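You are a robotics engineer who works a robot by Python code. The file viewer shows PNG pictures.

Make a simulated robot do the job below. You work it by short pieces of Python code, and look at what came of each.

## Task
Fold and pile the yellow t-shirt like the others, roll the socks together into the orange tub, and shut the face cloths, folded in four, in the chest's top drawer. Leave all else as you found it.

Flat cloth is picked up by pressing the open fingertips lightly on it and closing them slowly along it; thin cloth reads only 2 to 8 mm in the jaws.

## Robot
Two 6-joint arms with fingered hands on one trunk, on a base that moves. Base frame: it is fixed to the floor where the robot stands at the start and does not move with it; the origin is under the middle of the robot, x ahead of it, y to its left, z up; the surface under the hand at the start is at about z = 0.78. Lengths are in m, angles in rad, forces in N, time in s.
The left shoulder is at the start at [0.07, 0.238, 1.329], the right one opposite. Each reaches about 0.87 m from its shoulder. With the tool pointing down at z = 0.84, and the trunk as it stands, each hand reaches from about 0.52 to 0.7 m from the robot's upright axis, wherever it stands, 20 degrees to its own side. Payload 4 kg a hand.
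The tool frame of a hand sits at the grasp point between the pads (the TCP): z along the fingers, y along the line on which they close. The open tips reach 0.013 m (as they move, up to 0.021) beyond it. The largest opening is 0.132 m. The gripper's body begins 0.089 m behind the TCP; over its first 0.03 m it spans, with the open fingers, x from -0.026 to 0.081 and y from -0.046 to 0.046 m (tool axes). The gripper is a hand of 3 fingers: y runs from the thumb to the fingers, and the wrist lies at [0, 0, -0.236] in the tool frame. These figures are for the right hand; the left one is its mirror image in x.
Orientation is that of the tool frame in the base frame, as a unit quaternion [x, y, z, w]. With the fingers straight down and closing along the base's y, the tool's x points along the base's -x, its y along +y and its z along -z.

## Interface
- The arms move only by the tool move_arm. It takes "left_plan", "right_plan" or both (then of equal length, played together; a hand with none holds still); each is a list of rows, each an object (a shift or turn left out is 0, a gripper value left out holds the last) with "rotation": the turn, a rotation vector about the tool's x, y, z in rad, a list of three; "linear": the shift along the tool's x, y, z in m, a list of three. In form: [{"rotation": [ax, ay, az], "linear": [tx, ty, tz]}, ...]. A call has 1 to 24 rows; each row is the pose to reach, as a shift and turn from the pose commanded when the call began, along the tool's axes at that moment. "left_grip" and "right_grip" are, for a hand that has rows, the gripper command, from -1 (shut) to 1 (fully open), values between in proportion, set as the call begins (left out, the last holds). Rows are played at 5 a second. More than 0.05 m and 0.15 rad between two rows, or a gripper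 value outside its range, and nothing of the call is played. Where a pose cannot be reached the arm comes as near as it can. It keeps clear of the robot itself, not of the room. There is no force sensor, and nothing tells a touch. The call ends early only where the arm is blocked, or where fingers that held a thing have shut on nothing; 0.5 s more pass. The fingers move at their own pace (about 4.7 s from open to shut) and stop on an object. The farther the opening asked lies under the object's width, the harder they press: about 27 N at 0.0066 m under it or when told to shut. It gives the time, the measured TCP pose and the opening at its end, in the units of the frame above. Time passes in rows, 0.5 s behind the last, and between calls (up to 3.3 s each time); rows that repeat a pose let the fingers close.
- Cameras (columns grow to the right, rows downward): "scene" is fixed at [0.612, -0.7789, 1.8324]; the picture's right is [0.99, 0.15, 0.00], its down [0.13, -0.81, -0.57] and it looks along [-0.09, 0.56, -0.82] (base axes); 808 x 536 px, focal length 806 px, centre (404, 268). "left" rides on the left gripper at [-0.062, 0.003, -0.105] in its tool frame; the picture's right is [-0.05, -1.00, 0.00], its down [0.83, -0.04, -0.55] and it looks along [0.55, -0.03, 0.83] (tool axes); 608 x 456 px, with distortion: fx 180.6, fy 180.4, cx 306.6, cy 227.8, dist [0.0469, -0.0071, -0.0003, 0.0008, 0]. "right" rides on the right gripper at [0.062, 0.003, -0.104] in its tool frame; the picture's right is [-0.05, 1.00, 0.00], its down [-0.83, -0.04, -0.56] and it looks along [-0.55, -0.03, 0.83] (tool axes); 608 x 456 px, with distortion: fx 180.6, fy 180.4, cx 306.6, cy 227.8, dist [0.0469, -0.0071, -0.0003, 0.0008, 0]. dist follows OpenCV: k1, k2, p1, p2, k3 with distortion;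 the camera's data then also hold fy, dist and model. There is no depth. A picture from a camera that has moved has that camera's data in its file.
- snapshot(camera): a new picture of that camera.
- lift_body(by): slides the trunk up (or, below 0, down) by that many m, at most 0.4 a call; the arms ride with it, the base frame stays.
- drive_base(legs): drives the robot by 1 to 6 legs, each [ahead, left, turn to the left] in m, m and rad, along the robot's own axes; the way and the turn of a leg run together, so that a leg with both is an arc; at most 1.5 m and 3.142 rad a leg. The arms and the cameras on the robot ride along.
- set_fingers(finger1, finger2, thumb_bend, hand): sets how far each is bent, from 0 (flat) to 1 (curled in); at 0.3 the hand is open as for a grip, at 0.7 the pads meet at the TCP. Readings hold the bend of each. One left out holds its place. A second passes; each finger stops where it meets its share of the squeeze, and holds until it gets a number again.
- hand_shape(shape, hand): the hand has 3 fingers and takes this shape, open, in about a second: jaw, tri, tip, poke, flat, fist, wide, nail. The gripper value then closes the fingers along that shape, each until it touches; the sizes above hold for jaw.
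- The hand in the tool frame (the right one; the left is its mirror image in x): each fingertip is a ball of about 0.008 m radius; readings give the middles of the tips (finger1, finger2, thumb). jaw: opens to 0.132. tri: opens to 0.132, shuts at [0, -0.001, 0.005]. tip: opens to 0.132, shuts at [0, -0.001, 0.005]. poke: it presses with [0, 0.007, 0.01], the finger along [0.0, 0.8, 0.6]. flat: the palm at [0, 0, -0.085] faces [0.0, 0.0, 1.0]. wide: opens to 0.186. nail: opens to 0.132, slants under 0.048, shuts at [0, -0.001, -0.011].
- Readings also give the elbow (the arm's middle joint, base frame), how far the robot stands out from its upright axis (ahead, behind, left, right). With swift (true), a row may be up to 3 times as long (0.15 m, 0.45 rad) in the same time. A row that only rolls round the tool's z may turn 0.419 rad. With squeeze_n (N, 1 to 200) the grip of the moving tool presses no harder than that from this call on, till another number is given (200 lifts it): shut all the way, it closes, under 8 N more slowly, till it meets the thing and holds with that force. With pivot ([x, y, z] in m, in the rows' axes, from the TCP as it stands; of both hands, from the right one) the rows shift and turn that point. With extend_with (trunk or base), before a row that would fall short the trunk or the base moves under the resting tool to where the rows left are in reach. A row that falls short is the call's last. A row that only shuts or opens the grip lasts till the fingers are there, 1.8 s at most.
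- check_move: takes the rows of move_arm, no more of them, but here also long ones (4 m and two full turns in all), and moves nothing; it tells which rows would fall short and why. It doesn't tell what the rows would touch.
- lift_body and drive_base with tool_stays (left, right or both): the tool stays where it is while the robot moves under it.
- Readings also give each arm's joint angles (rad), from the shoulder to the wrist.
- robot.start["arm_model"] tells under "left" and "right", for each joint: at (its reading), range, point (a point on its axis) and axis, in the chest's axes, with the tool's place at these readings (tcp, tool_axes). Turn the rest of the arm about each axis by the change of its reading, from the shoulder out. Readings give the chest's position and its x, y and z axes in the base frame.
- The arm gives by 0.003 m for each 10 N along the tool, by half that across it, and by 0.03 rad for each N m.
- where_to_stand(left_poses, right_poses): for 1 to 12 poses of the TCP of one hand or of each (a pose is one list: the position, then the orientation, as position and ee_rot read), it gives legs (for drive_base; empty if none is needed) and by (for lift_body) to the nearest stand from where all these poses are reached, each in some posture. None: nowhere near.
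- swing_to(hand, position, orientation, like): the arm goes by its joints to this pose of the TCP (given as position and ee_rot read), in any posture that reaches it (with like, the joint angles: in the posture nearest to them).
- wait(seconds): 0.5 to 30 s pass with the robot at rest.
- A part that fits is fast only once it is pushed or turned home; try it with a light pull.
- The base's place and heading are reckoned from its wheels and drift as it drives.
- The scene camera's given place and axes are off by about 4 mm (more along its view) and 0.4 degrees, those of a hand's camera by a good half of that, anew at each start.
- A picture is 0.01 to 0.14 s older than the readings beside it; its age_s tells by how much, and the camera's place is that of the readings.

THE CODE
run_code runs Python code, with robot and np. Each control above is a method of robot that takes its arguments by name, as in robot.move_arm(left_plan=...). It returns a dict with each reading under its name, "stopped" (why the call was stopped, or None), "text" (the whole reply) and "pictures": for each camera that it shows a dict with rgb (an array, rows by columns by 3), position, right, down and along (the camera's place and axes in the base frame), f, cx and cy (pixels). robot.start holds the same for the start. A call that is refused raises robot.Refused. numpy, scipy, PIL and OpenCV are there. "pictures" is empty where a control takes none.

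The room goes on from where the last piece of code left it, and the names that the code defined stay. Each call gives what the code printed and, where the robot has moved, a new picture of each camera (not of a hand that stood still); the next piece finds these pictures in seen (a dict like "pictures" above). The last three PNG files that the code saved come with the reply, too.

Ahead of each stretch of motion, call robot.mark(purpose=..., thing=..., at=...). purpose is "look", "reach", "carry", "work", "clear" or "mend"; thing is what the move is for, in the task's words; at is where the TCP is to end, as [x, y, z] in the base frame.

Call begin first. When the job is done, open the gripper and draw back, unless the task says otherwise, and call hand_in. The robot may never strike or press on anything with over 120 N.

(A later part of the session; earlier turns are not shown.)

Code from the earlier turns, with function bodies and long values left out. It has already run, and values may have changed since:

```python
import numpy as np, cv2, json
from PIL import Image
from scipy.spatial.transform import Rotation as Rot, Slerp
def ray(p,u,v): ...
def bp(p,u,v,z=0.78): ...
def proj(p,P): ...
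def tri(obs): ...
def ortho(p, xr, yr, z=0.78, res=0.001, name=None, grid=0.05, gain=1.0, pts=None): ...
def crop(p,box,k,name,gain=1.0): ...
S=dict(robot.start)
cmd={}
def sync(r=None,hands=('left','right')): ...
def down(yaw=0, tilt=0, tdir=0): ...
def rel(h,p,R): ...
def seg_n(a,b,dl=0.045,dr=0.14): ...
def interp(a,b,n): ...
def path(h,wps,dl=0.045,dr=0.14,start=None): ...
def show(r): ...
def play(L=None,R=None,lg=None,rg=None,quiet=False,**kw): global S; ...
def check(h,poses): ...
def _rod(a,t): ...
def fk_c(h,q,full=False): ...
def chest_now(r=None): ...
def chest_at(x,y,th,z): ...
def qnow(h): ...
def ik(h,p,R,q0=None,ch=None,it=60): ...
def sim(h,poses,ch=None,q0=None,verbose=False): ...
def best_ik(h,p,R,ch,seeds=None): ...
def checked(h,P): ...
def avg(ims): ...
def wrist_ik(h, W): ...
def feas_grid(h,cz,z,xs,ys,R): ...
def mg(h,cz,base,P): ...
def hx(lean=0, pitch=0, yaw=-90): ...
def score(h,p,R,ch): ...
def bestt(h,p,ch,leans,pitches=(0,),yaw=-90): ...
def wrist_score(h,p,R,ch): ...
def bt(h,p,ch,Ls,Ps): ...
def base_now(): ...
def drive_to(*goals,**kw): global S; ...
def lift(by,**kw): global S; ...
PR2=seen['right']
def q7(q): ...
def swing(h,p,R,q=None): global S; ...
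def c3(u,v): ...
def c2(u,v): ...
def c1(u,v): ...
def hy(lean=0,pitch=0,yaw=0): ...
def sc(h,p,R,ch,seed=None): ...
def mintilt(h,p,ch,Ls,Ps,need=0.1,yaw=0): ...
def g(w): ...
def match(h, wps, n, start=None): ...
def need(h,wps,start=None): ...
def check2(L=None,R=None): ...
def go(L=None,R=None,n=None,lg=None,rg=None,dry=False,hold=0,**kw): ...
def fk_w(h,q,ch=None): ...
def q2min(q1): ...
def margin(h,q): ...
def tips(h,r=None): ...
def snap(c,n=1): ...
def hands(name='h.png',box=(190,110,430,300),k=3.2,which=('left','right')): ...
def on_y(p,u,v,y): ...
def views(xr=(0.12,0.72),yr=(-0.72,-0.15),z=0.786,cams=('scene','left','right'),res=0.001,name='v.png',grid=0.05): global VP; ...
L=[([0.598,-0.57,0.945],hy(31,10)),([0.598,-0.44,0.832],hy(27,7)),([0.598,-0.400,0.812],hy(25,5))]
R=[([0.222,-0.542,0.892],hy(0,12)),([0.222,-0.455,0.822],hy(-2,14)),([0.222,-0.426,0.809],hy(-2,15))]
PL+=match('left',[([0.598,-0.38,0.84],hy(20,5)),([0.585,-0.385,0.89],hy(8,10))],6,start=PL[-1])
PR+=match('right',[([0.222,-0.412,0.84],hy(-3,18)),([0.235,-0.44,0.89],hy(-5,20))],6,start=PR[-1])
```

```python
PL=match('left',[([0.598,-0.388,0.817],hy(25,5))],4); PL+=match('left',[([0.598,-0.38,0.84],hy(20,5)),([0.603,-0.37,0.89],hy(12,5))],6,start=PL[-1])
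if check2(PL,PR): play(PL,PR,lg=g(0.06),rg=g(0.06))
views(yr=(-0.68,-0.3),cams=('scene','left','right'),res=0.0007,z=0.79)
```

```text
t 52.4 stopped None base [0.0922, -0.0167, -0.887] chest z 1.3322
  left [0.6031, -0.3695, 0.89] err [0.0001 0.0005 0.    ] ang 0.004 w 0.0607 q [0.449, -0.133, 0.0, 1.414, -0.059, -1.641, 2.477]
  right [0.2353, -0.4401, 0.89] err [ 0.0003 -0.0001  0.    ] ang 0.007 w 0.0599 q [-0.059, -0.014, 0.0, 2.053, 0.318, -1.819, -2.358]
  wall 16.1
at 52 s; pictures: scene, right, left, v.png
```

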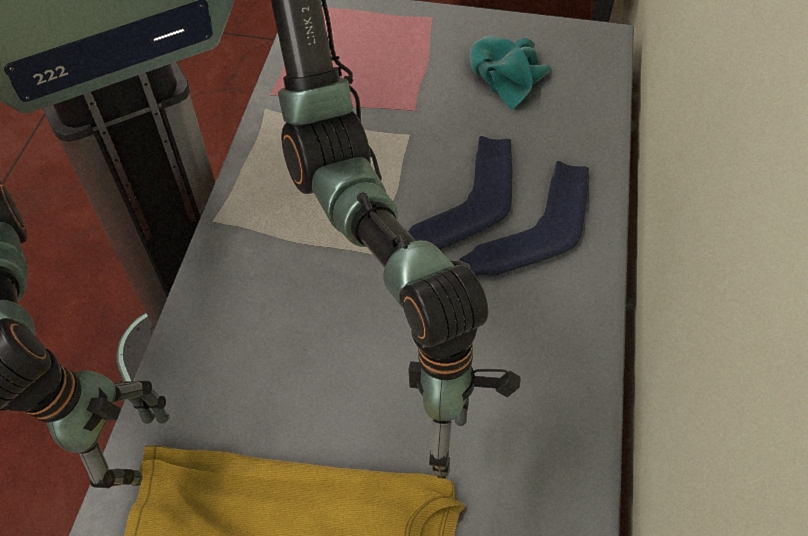

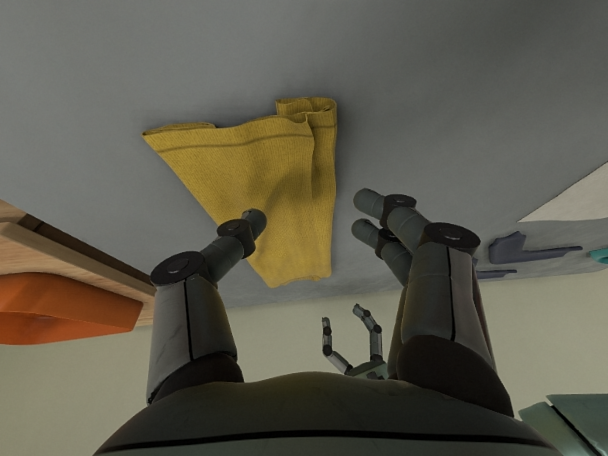

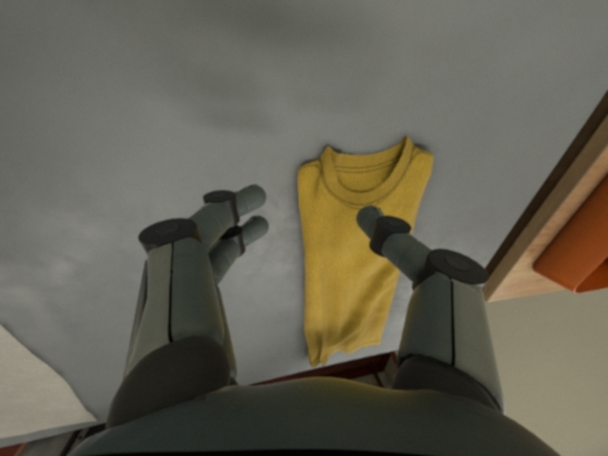

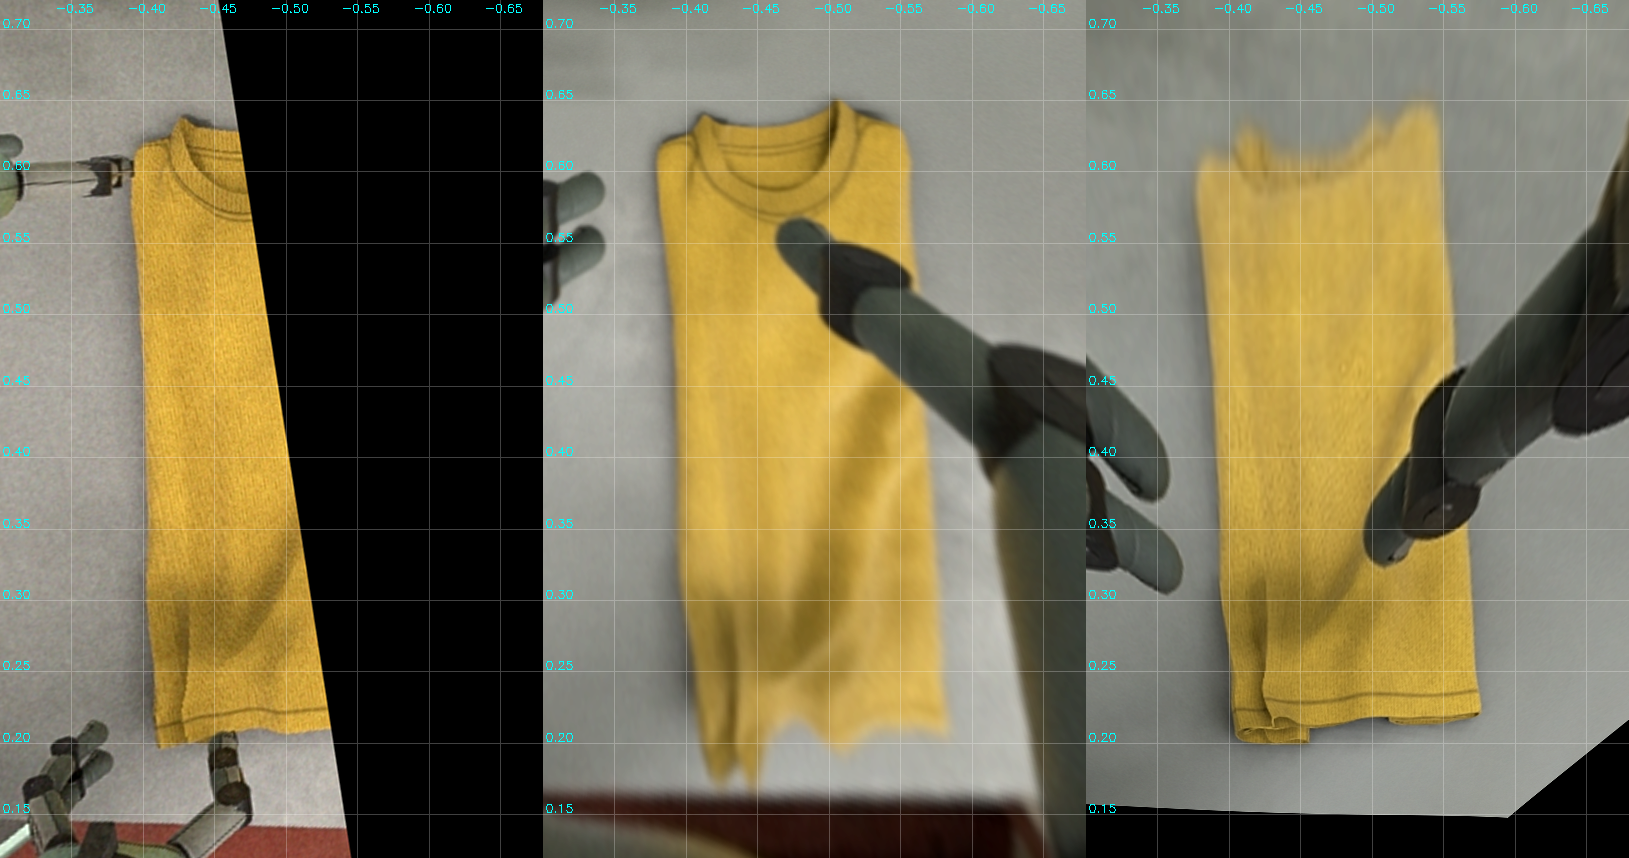

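```python
SX={'left':np.array([0.4,-0.1,1.3,0.0,-1.5,0.0]),'right':np.array([0.4,-0.1,1.3,0.0,-1.5,0.0])}
def scx(h,p,l,pi,ch,yaw=-90): return sc(h,p,hx(l,pi,yaw),ch,SX[h])
def mt(h,p,ch,Ls,Ps,need=0.05,yaw=-90):
    c=[(scx(h,p,l,pi,ch,yaw),l,pi) for l in Ls for pi in Ps]
    ok=[a for a in c if a[0]>=need]
    return min(ok,key=lambda a:a[1]**2+a[2]**2) if ok else max(c)
for cz in (1.332,):
  for x0 in (-0.12,-0.14,-0.16,-0.18,-0.2):
    ch=chest_at(x0,-0.479,0,cz)
    print(cz,x0,'grasp',[(l,scx('left',[0.418,-0.41,0.798],l,2,ch)) for l in (5,10,15,20)],'top',mt('left',[0.47,-0.41,1.03],ch,range(0,46,5),range(0,61,10)),mt('left',[0.42,-0.41,1.03],ch,range(0,46,5),range(0,61,10)),mt('left',[0.42,-0.41,0.91],ch,range(0,46,5),range(0,61,10)))
print('pile')
for cz in (1.36,1.45):
 for x0,y0,th in ((-0.12,-1.08,-15),(-0.17,-1.08,-15),(-0.2,-1.08,-14),(-0.17,-1.14,-10)):
    ch=chest_at(x0,y0,np.radians(th),cz); s_=''
    for x,z in ((0.61,1.07),(0.50,0.955),(0.40,0.862)):
        s_+=f" | {mt('left',[x,-1.245+0.069,z],ch,range(-10,51,5),range(20,71,10))} {mt('right',[x,-1.245-0.069,z],ch,range(-50,11,5),range(20,71,10))}"
    print(cz,x0,y0,th,s_)
```

```text
1.332 -0.12 grasp [(5, -0.13), (10, -0.1), (15, -0.06), (20, -0.01)] top (0.05, 25, 10) (0.05, 35, 10) (0.06, 30, 0)
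1.332 -0.14 grasp [(5, -0.09), (10, -0.05), (15, -0.01), (20, 0.02)] top (0.08, 25, 10) (0.08, 35, 10) (0.05, 25, 0)
1.332 -0.16 grasp [(5, -0.04), (10, -0.01), (15, 0.03), (20, 0.06)] top (0.06, 10, 0) (0.08, 30, 10) (0.08, 25, 0)
1.332 -0.18 grasp [(5, 0.01), (10, 0.04), (15, 0.07), (20, 0.1)] top (0.07, 5, 0) (0.07, 25, 10) (0.08, 20, 0)
1.332 -0.2 grasp [(5, 0.07), (10, 0.09), (15, 0.12), (20, 0.14)] top (0.08, 0, 0) (0.05, 20, 0) (0.05, 10, 0)
pile
1.36 -0.12 -1.08 -15  | (0.05, 0, 20) (0.08, -5, 30) | (0.06, 40, 20) (0.07, -15, 20) | (0.08, 50, 20) (0.09, -25, 20)
1.36 -0.17 -1.08 -15  | (0.1, 10, 20) (0.07, 0, 40) | (0.05, 25, 20) (0.06, -5, 20) | (0.07, 45, 20) (0.08, -20, 20)
1.36 -0.2 -1.08 -14  | (0.09, 10, 30) (0.09, 0, 50) | (0.07, 20, 20) (0.08, 0, 20) | (0.07, 45, 20) (0.09, -15, 20)
1.36 -0.17 -1.14 -10  | (0.11, 10, 20) (0.06, -5, 40) | (0.07, 25, 20) (0.05, -10, 20) | (0.07, 40, 20) (0.06, -25, 20)
1.45 -0.12 -1.08 -15  | (0.06, 0, 20) (0.06, 0, 30) | (0.08, 40, 20) (0.06, -10, 20) | (0.06, 45, 20) (0.07, -20, 20)
1.45 -0.17 -1.08 -15  | (0.11, 5, 30) (0.07, 0, 50) | (0.05, 20, 20) (0.05, -5, 30) | (0.05, 40, 20) (0.09, -15, 20)
1.45 -0.2 -1.08 -14  | (0.12, 10, 40) (-0.11, 0, 70) | (0.06, 5, 20) (0.07, -5, 40) | (0.05, 35, 20) (0.07, -5, 20)
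1.45 -0.17 -1.14 -10  | (0.09, 0, 30) (0.06, 0, 40) | (0.06, 20, 20) (0.05, -5, 20) | (0.05, 35, 20) (0.06, -20, 20)
at 52 s; pictures: none, as the robot has not moved
```

```python
robot.mark(purpose='reach',thing='the yellow t-shirt (middle fold line)',at=[0.418,-0.411,0.80])
drive_to((-0.19,-0.48,1.5))
views(yr=(-0.68,-0.3),cams=('scene','left','right'),res=0.0007,z=0.79)
```

```text
legs [[-0.065 -0.558  0.913]]
t 55.7 stopped None base [-0.1842, -0.4717, 0.021] chest z 1.3323
  left [0.4104, -0.2856, 0.8902] err [0. 0. 0.] ang 0.000 w 0.0607 q [0.452, -0.134, 0.0, 1.41, -0.063, -1.641, 2.477]
  right [0.2378, -0.6173, 0.8901] err [0. 0. 0.] ang 0.000 w 0.0599 q [-0.059, -0.014, 0.0, 2.051, 0.318, -1.817, -2.358]
at 56 s; pictures: scene, right, left, v.png
```

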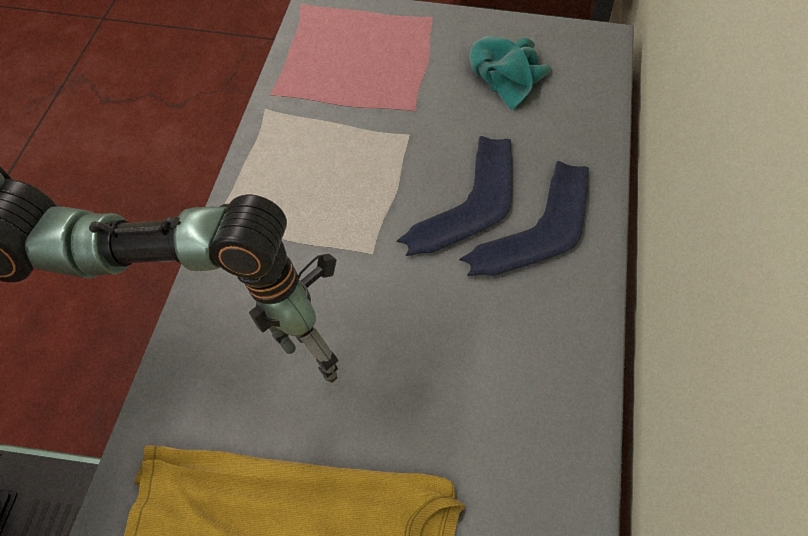

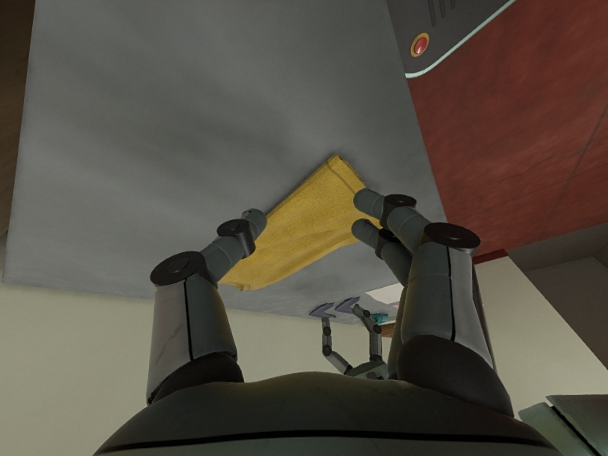

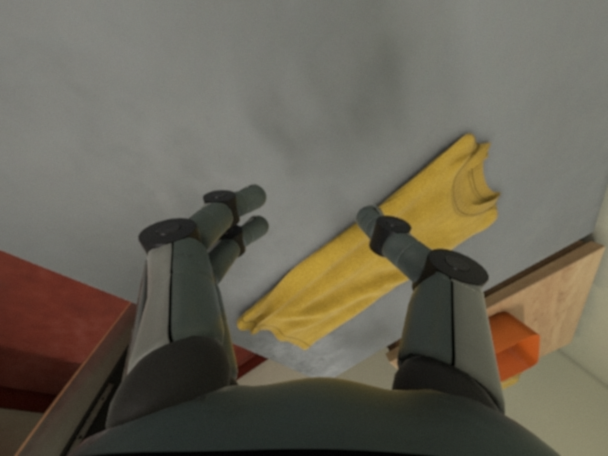

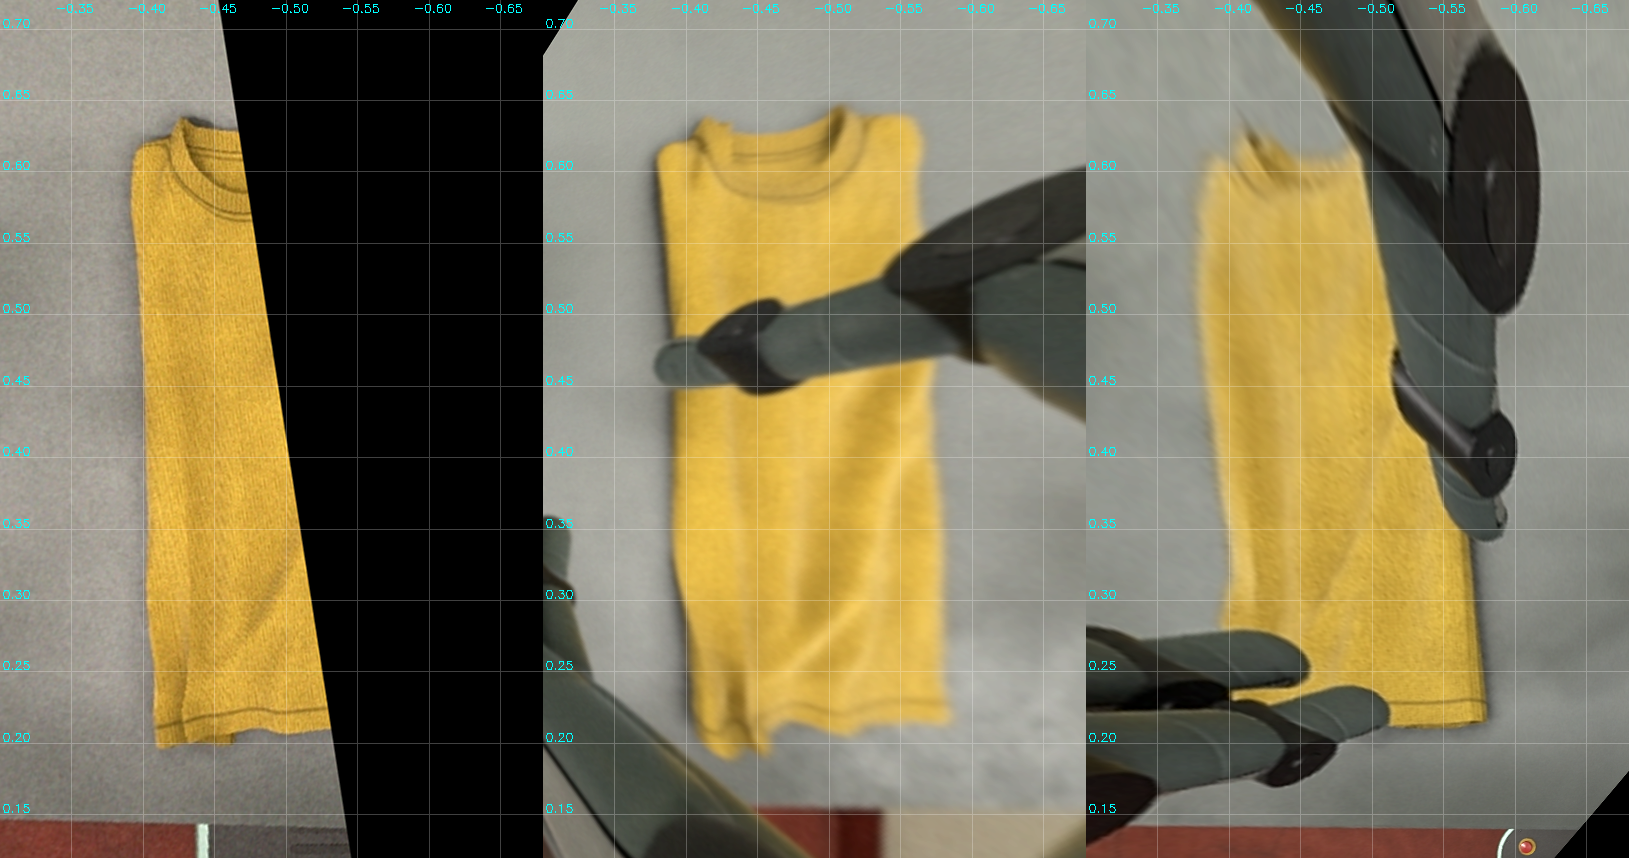

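```python
RL=hx(9,1.3,-87.5); RR=hx(-9,1.3,-87.5)
go(L=[([0.415,-0.413,0.84],RL)],R=[([0.421,-0.548,0.84],RR)],lg=g(0.066),rg=g(0.066))
print(tips('left'),tips('right'))
VP={c:snap(c) for c in ('left','right')}
Image.fromarray(np.hstack([ortho(VP[c],(0.3,0.55),(-0.63,-0.33),z=0.79,res=0.0004,gain=1.45,grid=0.02,pts=np.vstack([tips('left'),tips('right')])) for c in VP])).save('v.png')
```

```text
left hand would fall short: row 16, 17, 18 (row 16: the arm would meet the robot's body; short by 0.003 m and 0.052 rad; the last pose is in reach with the trunk moved by 0.05 m; with extend_with the robot looks for a place from which the rows are in reach)
right hand would fall short: row 7, 8, 9, 10, 11, 12, 13, 14, 15, 16, 17, 18 (row 7: the arm would meet the robot's body; short by 0.005 m and 0.052 rad; another posture of the arm reaches the last pose; with extend_with the robot looks for a place from which the rows are in reach)
left fingertips at the last pose, as now bent (base frame): [[0.454, -0.425, 0.838], [0.453, -0.402, 0.834], [0.375, -0.417, 0.836]]
right fingertips at the last pose, as now bent (base frame): [[0.458, -0.535, 0.838], [0.46, -0.559, 0.835], [0.382, -0.55, 0.835]]
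rows 18 ok False {'err': 0.0, 'margin': -0.02, 'jump': np.float64(0.13), 'q': array([ 0.7 , -0.29,  0.8 , -0.07, -1.48,  0.21])} {'err': 0.0, 'margin': -0.06, 'jump': np.float64(0.15), 'q': array([ 0.65, -0.2 ,  0.91, -0.  , -1.53,  0.09])}
Traceback (most recent call last):
  File "code44", line 3, in <module>
    go(L=[([0.415,-0.413,0.84],RL)],R=[([0.421,-0.548,0.84],RR)],lg=g(0.066),rg=g(0.066))
    ~~^^^^^^^^^^^^^^^^^^^^^^^^^^^^^^^^^^^^^^^^^^^^^^^^^^^^^^^^^^^^^^^^^^^^^^^^^^^^^^^^^^^
  File "code20", line 36, in go
    if not ok and not dry: raise RuntimeError('not reachable; nothing moved')
                           ^^^^^^^^^^^^^^^^^^^^^^^^^^^^^^^^^^^^^^^^^^^^^^^^^^
RuntimeError: not reachable; nothing moved
at 56 s; pictures: scene
```

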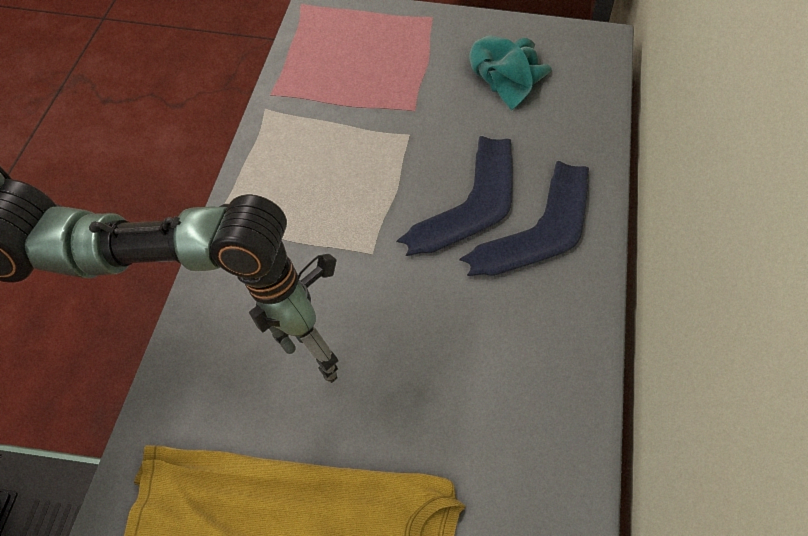

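```python
ch=chest_now()
for z in (0.798,0.83):
    print(z,'L',[(l,scx('left',[0.415,-0.413,z],l,1.5,ch)) for l in (9,12,15,18)],'R',[(l,scx('right',[0.421,-0.548,z],l,1.5,ch)) for l in (-3,-6,-9)])
RL=hx(13,1.9,-87.5); RR=hx(-7,1.0,-87.5)
L=[([0.42,-0.36,0.865],hx(13,2,-40)),([0.415,-0.413,0.828],RL)]
R=[([0.39,-0.62,0.87],hx(-8,4,-35)),([0.421,-0.548,0.828],RR)]
go(L=L,R=R,lg=g(0.066),rg=g(0.066))
print(tips('left'),tips('right'))
VP={c:snap(c) for c in ('left','right')}
Image.fromarray(np.hstack([ortho(VP[c],(0.3,0.55),(-0.63,-0.33),z=0.79,res=0.0004,gain=1.45,grid=0.02,pts=np.vstack([tips('left'),tips('right')])) for c in VP])).save('v.png')
```

```text
0.798 L [(9, 0.02), (12, 0.03), (15, 0.05), (18, 0.07)] R [(-3, 0.06), (-6, 0.07), (-9, 0.09)]
0.83 L [(9, -0.01), (12, 0.01), (15, 0.02), (18, 0.04)] R [(-3, 0.03), (-6, 0.05), (-9, 0.07)]
t 59.8 stopped None base [-0.1843, -0.4721, 0.021] chest z 1.3323
  left [0.4148, -0.4153, 0.8277] err [-0.0002 -0.0023 -0.0003] ang 0.005 w 0.0655 q [0.667, -0.265, 0.0, 0.827, 0.01, -1.447, 0.176]
  right [0.4207, -0.549, 0.8275] err [-0.0003 -0.001  -0.0005] ang 0.005 w 0.0655 q [0.654, -0.209, 0.0, 0.88, -0.044, -1.503, 0.105]
  wall 3.9
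[[ 0.4564 -0.427   0.8264]
 [ 0.4559 -0.4035  0.8213]
 [ 0.3736 -0.4181  0.8223]] [[ 0.4608 -0.5339  0.8248]
 [ 0.4623 -0.5585  0.8227]
 [ 0.3789 -0.5513  0.823 ]]
at 60 s; pictures: scene, right, left, v.png
```

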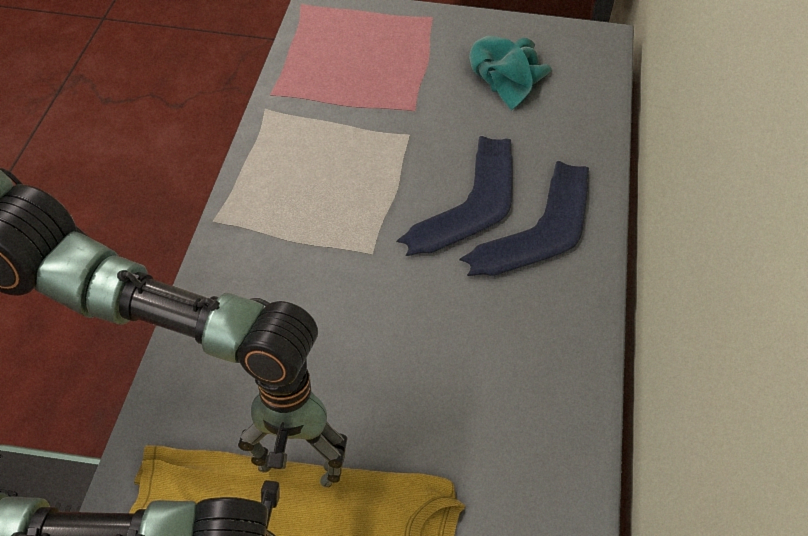

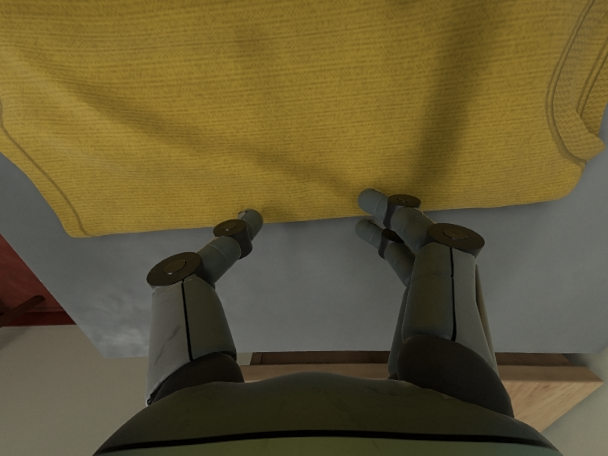

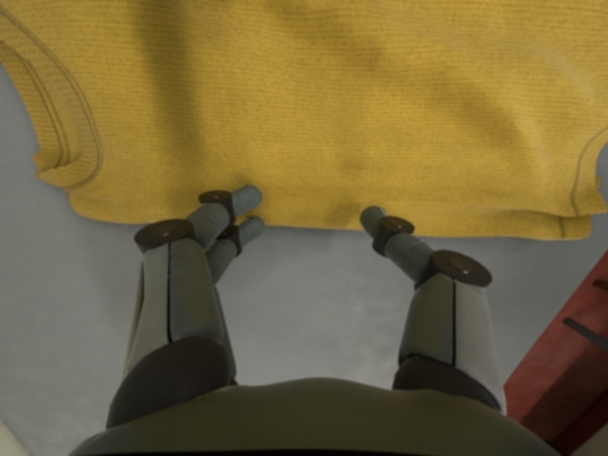

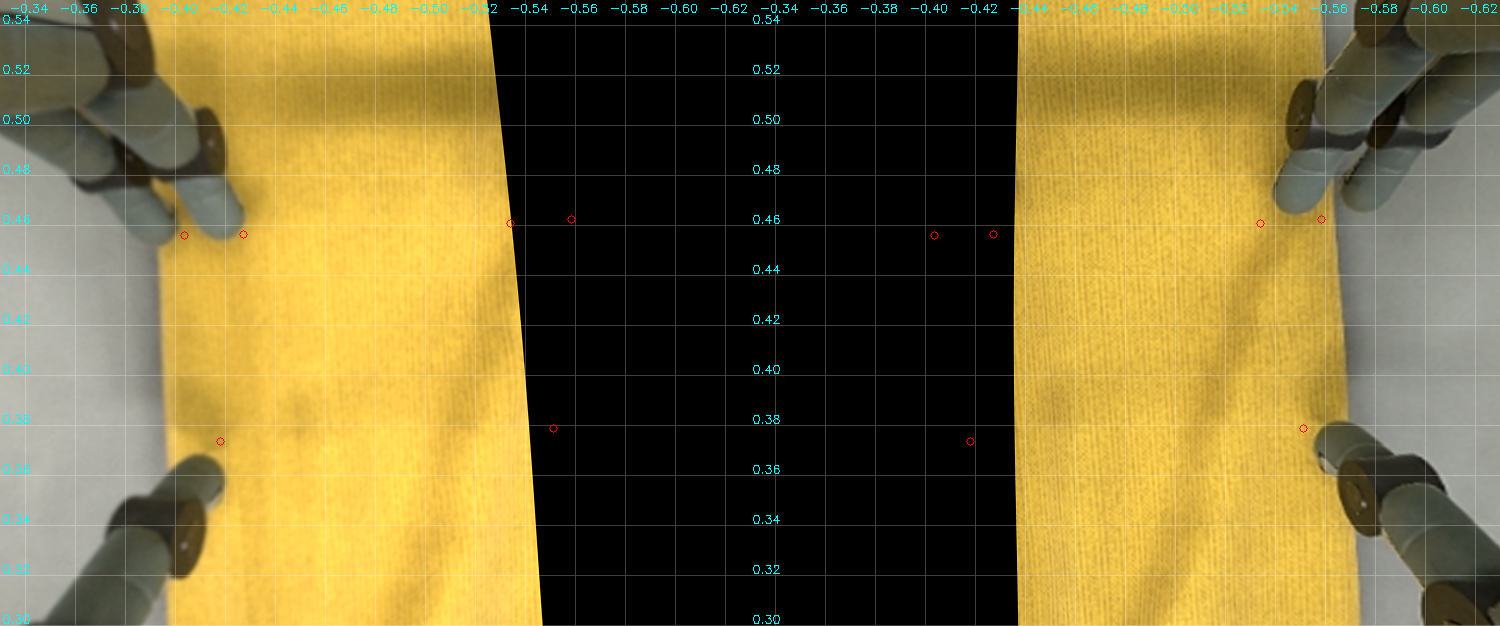

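```python
go(L=[([0.415,-0.413,0.7955],RL)],R=[([0.421,-0.5445,0.795],RR)],n=4)
print(tips('left'),tips('right'))
robot.mark(purpose='work',thing='the yellow t-shirt (fold in half)',at=[0.48,-0.413,1.04])
play([cmd['left']]*11,[cmd['right']]*11,lg=-1,rg=-1)
print(S['left_fingertips'],S['right_fingertips'])
hands()
```

```text
t 61.0 stopped None base [-0.1843, -0.4721, 0.021] chest z 1.3325
  left [0.4158, -0.4146, 0.7984] err [ 0.0008 -0.0016  0.0029] ang 0.007 w 0.0655 q [0.71, -0.248, 0.0, 0.658, 0.03, -1.314, 0.171]
  right [0.4217, -0.5459, 0.7978] err [ 0.0007 -0.0014  0.0028] ang 0.006 w 0.0659 q [0.702, -0.202, 0.0, 0.7, -0.033, -1.37, 0.108]
  wall 12.3
[[ 0.4574 -0.4262  0.7974]
 [ 0.4569 -0.4026  0.7923]
 [ 0.3746 -0.4176  0.7927]] [[ 0.4618 -0.5308  0.7952]
 [ 0.4633 -0.5554  0.7931]
 [ 0.3799 -0.5482  0.7932]]
t 66.8 stopped None base [-0.1843, -0.4721, 0.021] chest z 1.3323
  left [0.4161, -0.4142, 0.7978] err [ 0.0011 -0.0012  0.0023] ang 0.004 w 0.0056 q [0.712, -0.246, 0.0, 0.654, 0.033, -1.314, 0.173]
  right [0.4229, -0.5455, 0.798] err [ 0.0019 -0.001   0.003 ] ang 0.010 w 0.0056 q [0.7, -0.202, 0.0, 0.705, -0.031, -1.37, 0.108]
  wall 125.7
[[-0.012, 0.011, 0.0067], [0.0116, 0.0188, 0.0028], [-0.0004, -0.005, 0.0029]] [[0.0119, 0.0033, 0.0053], [-0.0119, 0.0043, 0.0058], [-0.0001, -0.0169, 0.0041]]
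at 67 s; pictures: scene, right, left, h.png
```

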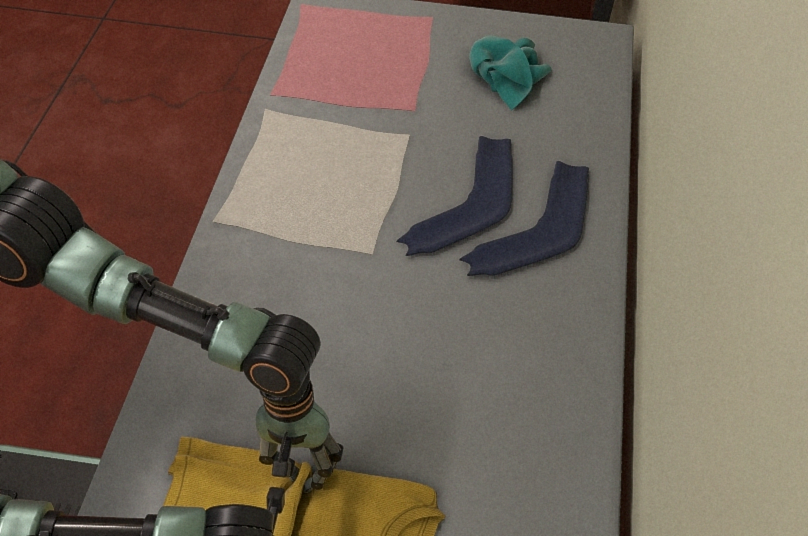

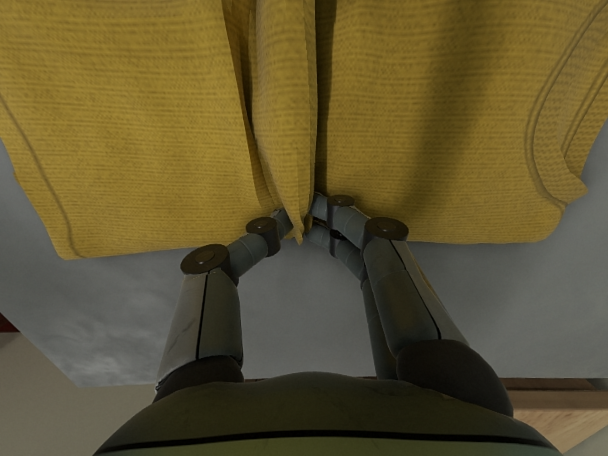

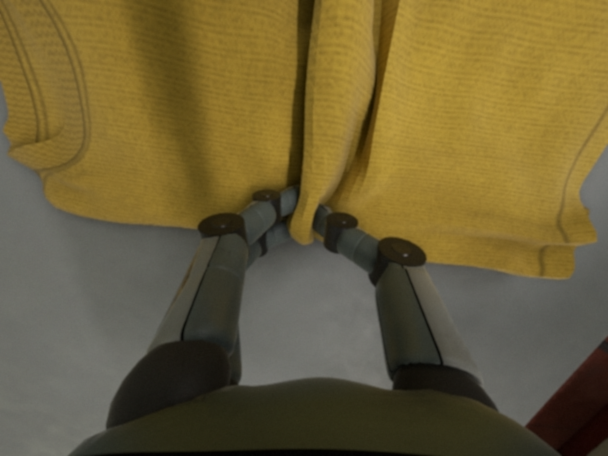

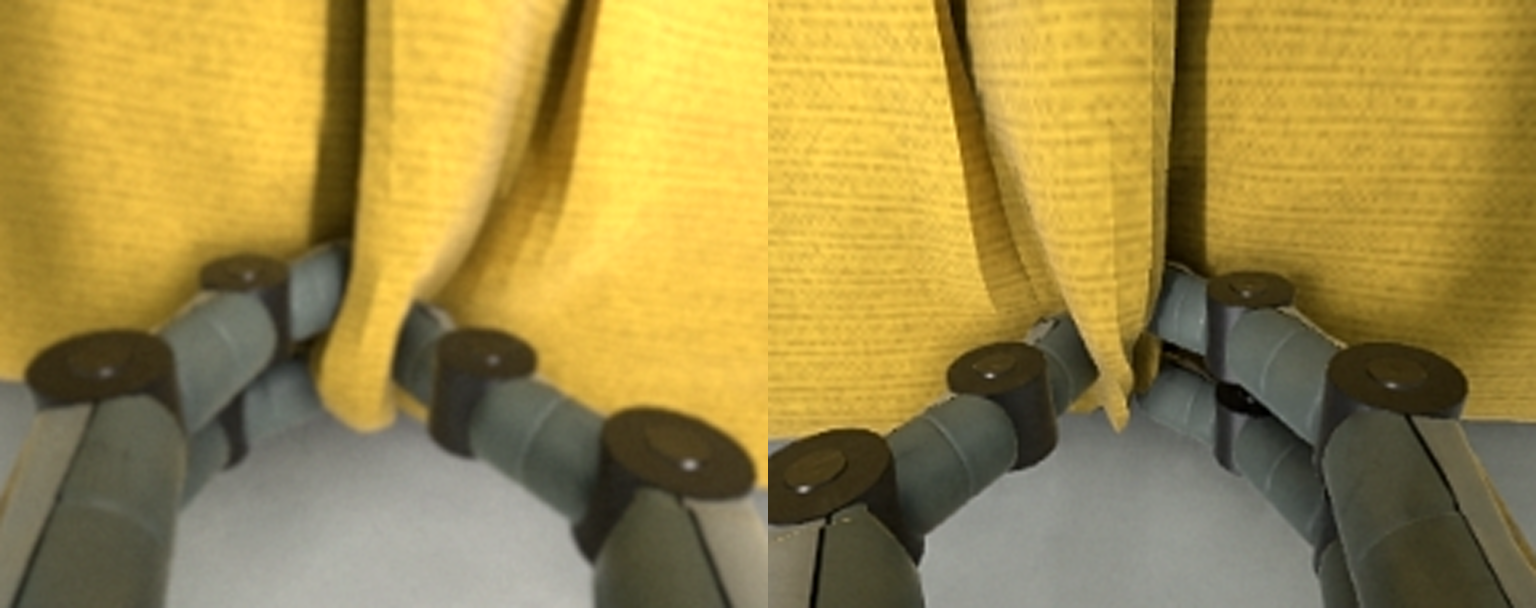

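```python
L=[([0.44,-0.4125,0.88],hx(14,5,-87.5)),([0.485,-0.412,1.045],hx(14,18,-88))]
R=[([0.446,-0.5445,0.88],hx(-9,5,-87.5)),([0.490,-0.545,1.045],hx(-10,18,-88))]
go(L=L,R=R,n=11)
print(S['left_fingertips'],S['right_fingertips'])
```

```text
left hand would fall short: row 7, 8, 9, 10, 11 (row 7: the arm would meet the robot's body; short by 0.013 m and 0.017 rad; the last pose is in reach with the trunk moved by -0.05 m; with extend_with the robot looks for a place from which the rows are in reach)
left fingertips at the last pose, as now bent (base frame): [[0.497, -0.427, 1.045], [0.505, -0.402, 1.045], [0.481, -0.415, 1.041]]
right fingertips at the last pose, as now bent (base frame): [[0.493, -0.533, 1.042], [0.496, -0.557, 1.04], [0.474, -0.546, 1.036]]
rows 11 ok False {'err': 0.0, 'margin': -0.01, 'jump': np.float64(0.08), 'q': array([ 0.81, -0.31,  1.23, -0.02, -1.71,  0.16])} {'err': 0.0, 'margin': 0.05, 'jump': np.float64(0.09), 'q': array([ 0.79, -0.24,  1.29, -0.05, -1.76,  0.09])}
Traceback (most recent call last):
  File "code47", line 4, in <module>
    go(L=L,R=R,n=11)
    ~~^^^^^^^^^^^^^^
  File "code20", line 36, in go
    if not ok and not dry: raise RuntimeError('not reachable; nothing moved')
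                           ^^^^^^^^^^^^^^^^^^^^^^^^^^^^^^^^^^^^^^^^^^^^^^^^^^
RuntimeError: not reachable; nothing moved
at 67 s; pictures: scene
```

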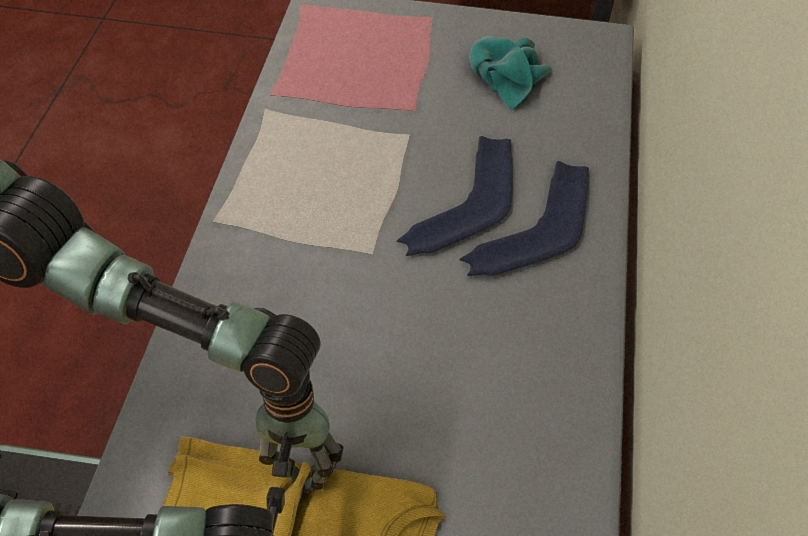

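```python
L=[([0.445,-0.409,0.88],hx(14,4,-87.5)),([0.50,-0.402,1.045],hx(14,14,-88))]
R=[([0.451,-0.541,0.88],hx(-10,4,-87.5)),([0.505,-0.535,1.045],hx(-12,14,-88))]
go(L=L,R=R,n=11)
print(S['left_fingertips'],S['right_fingertips'])
```

```text
t 69.5 stopped None base [-0.1843, -0.4721, 0.021] chest z 1.3322
  left [0.5007, -0.4038, 1.0456] err [ 0.0007 -0.0018  0.0006] ang 0.003 w 0.0033 q [0.911, -0.265, 0.0, 1.077, 0.04, -1.723, 0.183]
  right [0.5051, -0.5364, 1.0456] err [ 0.0001 -0.0014  0.0006] ang 0.002 w 0.0059 q [0.897, -0.22, 0.0, 1.122, 0.028, -1.752, 0.126]
  wall 55.7
[[-0.0132, 0.0115, 0.0088], [0.0116, 0.0179, 0.0032], [-0.0001, -0.0031, 0.0028]] [[0.0119, 0.0033, 0.0053], [-0.0119, 0.0043, 0.0058], [0.0001, -0.0183, 0.0032]]
at 70 s; pictures: scene, right, left
```

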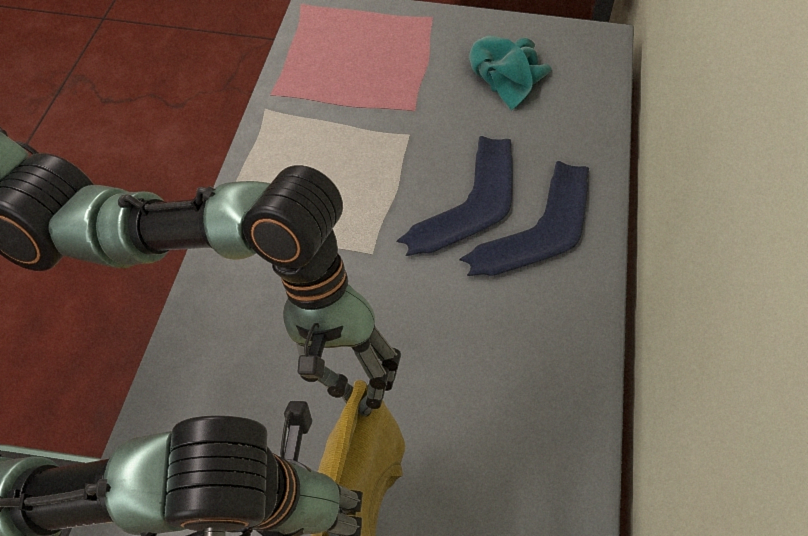

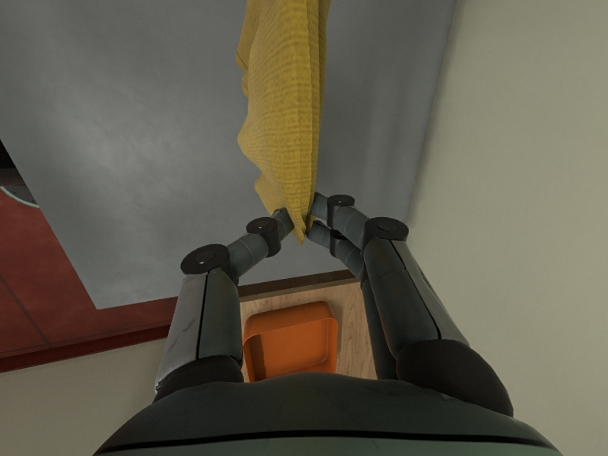

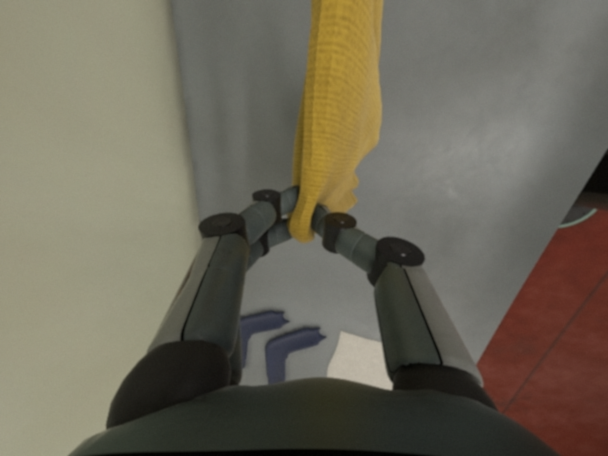

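```python
PY=-1.245
for cz in (1.28,1.332):
 for x0,y0,th in ((-0.2,-1.17,-6),(-0.23,-1.17,-5.5),(-0.26,-1.17,-5)):
    ch=chest_at(x0,y0,np.radians(th),cz); s_=''
    for x,z,Ps in ((0.61,1.14,range(20,81,5)),(0.61,1.07,range(20,81,5)),(0.50,0.955,(30,40)),(0.405,0.86,(30,)),(0.405,0.86,(40,))):
        s_+=f" | {mt('left',[x,PY+0.0665,z],ch,range(10,51,5),Ps)} {mt('right',[x,PY-0.0665,z],ch,range(-50,-4,5),Ps)}"
    print(cz,x0,y0,th,s_)
PR4=seen['right']
ortho(PR4,(0.25,0.75),(-1.2,-0.75),z=0.86,res=0.0007,gain=1.6,name='a.png')
print(tri([(PR4,328,302),(PR2,*c2(1243,815))]))
```

```text
1.28 -0.2 -1.17 -6  | (0.11, 10, 30) (0.06, -5, 35) | (0.14, 10, 30) (0.09, -5, 35) | (0.05, 25, 30) (0.07, -15, 30) | (0.08, 45, 30) (0.09, -30, 30) | (0.08, 45, 40) (0.08, -30, 40)
1.28 -0.23 -1.17 -5.5  | (0.13, 10, 40) (0.13, -5, 45) | (0.14, 10, 40) (0.11, -5, 45) | (0.06, 20, 30) (0.08, -10, 30) | (0.06, 40, 30) (0.08, -25, 30) | (0.08, 45, 40) (0.05, -25, 40)
1.28 -0.26 -1.17 -5  | (0.11, 10, 50) (0.12, -5, 55) | (0.07, 10, 50) (0.05, -5, 55) | (0.07, 15, 30) (0.1, -5, 30) | (0.06, 35, 30) (0.08, -20, 30) | (0.07, 40, 40) (0.09, -25, 40)
1.332 -0.2 -1.17 -6  | (0.14, 10, 30) (0.09, -5, 35) | (0.11, 10, 30) (0.12, -5, 40) | (0.05, 25, 30) (0.07, -15, 30) | (0.05, 40, 30) (0.05, -25, 30) | (0.05, 40, 40) (0.09, -30, 40)
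1.332 -0.23 -1.17 -5.5  | (0.14, 10, 40) (0.13, -5, 45) | (0.08, 10, 40) (0.12, -5, 50) | (0.06, 20, 30) (0.08, -10, 30) | (0.08, 40, 30) (0.09, -25, 30) | (0.05, 40, 40) (0.06, -25, 40)
1.332 -0.26 -1.17 -5  | (0.09, 10, 50) (0.08, -5, 55) | (0.09, 10, 55) (0.1, -5, 65) | (0.05, 10, 30) (0.11, -5, 30) | (0.08, 35, 30) (0.05, -15, 30) | (0.08, 40, 40) (0.05, -20, 40)
(array([ 0.6075, -0.8411,  0.8458]), [0.0169384344271227, 0.01693843442712252])
at 70 s; pictures: a.png
```

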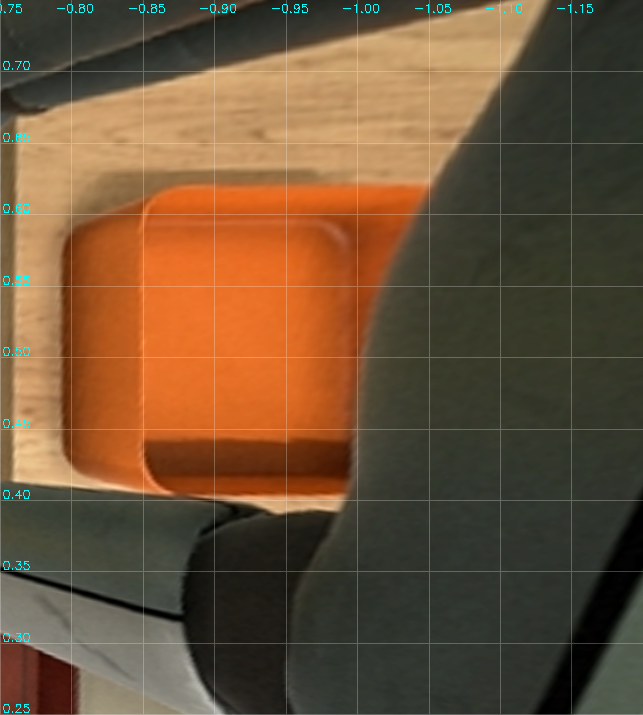

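```python
def rebase(pose,b_from,b_to):
    # the pose as it is carried when the base goes from b_from to b_to (x, y, rad)
    Rz=Rot.from_euler('z',b_to[2]-b_from[2]); p=np.array(pose[0],float)
    return (Rz.apply(p-[b_from[0],b_from[1],0])+[b_to[0],b_to[1],0],Rz*pose[1])
BP=np.array([-0.25,-1.183,np.radians(-5)])
l=rebase(([0.605,PY+0.0665,1.13],hx(11,50)),BP,base_now()); r_=rebase(([0.605,PY-0.0665,1.13],hx(-8,51)),BP,base_now())
print(l[0],r_[0])
robot.mark(purpose='carry',thing='the yellow t-shirt to the pile',at=[0.405,-1.18,0.86])
go(L=[l],R=[r_],n=9)
drive_to((-0.25,-1.183,-5))
print(S['left_grip_width'],S['right_grip_width'],S['stands out'])
```

```text
[ 0.6652 -0.3752  1.13  ] [ 0.6796 -0.5075  1.13  ]
t 72.8 stopped None base [-0.1843, -0.4721, 0.021] chest z 1.3322
  left [0.6659, -0.3774, 1.1299] err [ 0.0007 -0.0022 -0.0001] ang 0.003 w 0.0026 q [1.107, -0.239, 0.0, 0.747, -0.129, -0.97, 0.178]
  right [0.6789, -0.5094, 1.1291] err [-0.0007 -0.0019 -0.0009] ang 0.001 w 0.0056 q [1.18, -0.218, 0.0, 0.6, -0.005, -0.892, 0.01]
  wall 69.5
legs [[-0.042 -0.713 -0.108]]
t 77.4 stopped None base [-0.2625, -1.1885, -0.095] chest z 1.3322
  left [0.5961, -1.1942, 1.1293] err [0. 0. 0.] ang 0.000 w 0.0026 q [1.105, -0.239, 0.0, 0.75, -0.129, -0.972, 0.178]
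  right [0.5947, -1.3264, 1.13] err [0. 0. 0.] ang 0.000 w 0.0056 q [1.182, -0.218, 0.0, 0.6, -0.005, -0.892, 0.01]
0.0026 0.0056 [0.89, 0.26, 0.3, 0.3]
at 77 s; pictures: scene, right, left
```

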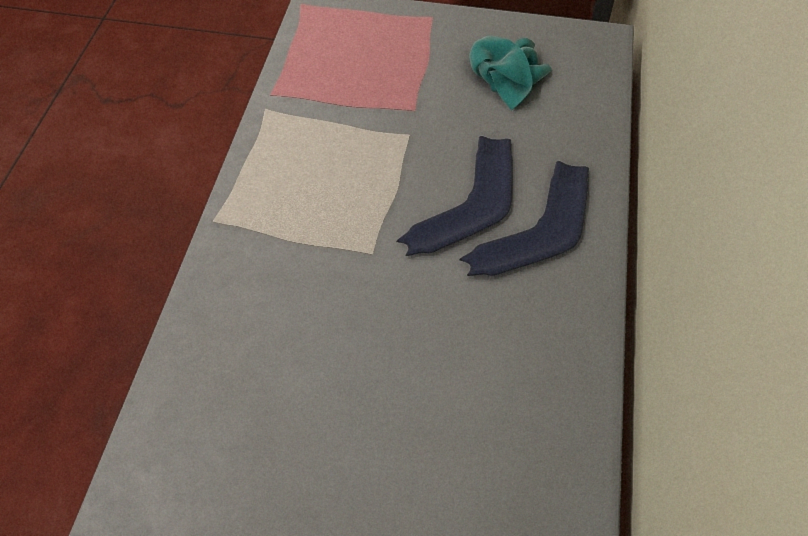

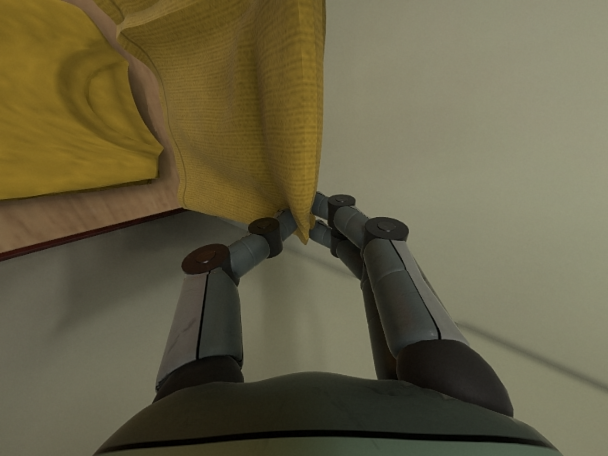

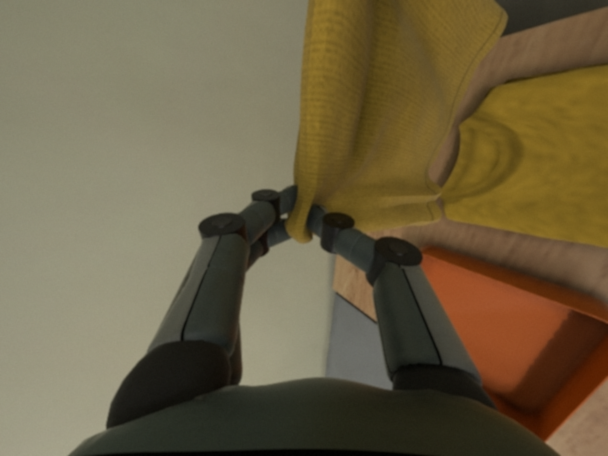

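```python
pl=snap('left',3); pr=snap('right',3); PL5,PR5=pl,pr
Image.fromarray(np.hstack([ortho(p,(0.3,0.75),(-1.42,-1.05),z=0.835,res=0.0005,gain=1.8,grid=0.02) for p in (pl,pr)])).save('v.png')
print(pl['position'],pr['position'])
crop(pl,(280,0,608,300),3.6,'a.png',1.8); crop(pr,(0,0,340,280),3.6,'b.png',1.8)
```

```text
[ 0.5106 -1.2337  1.2049] [ 0.5096 -1.2788  1.2031]
at 79 s; pictures: v.png, a.png, b.png
```

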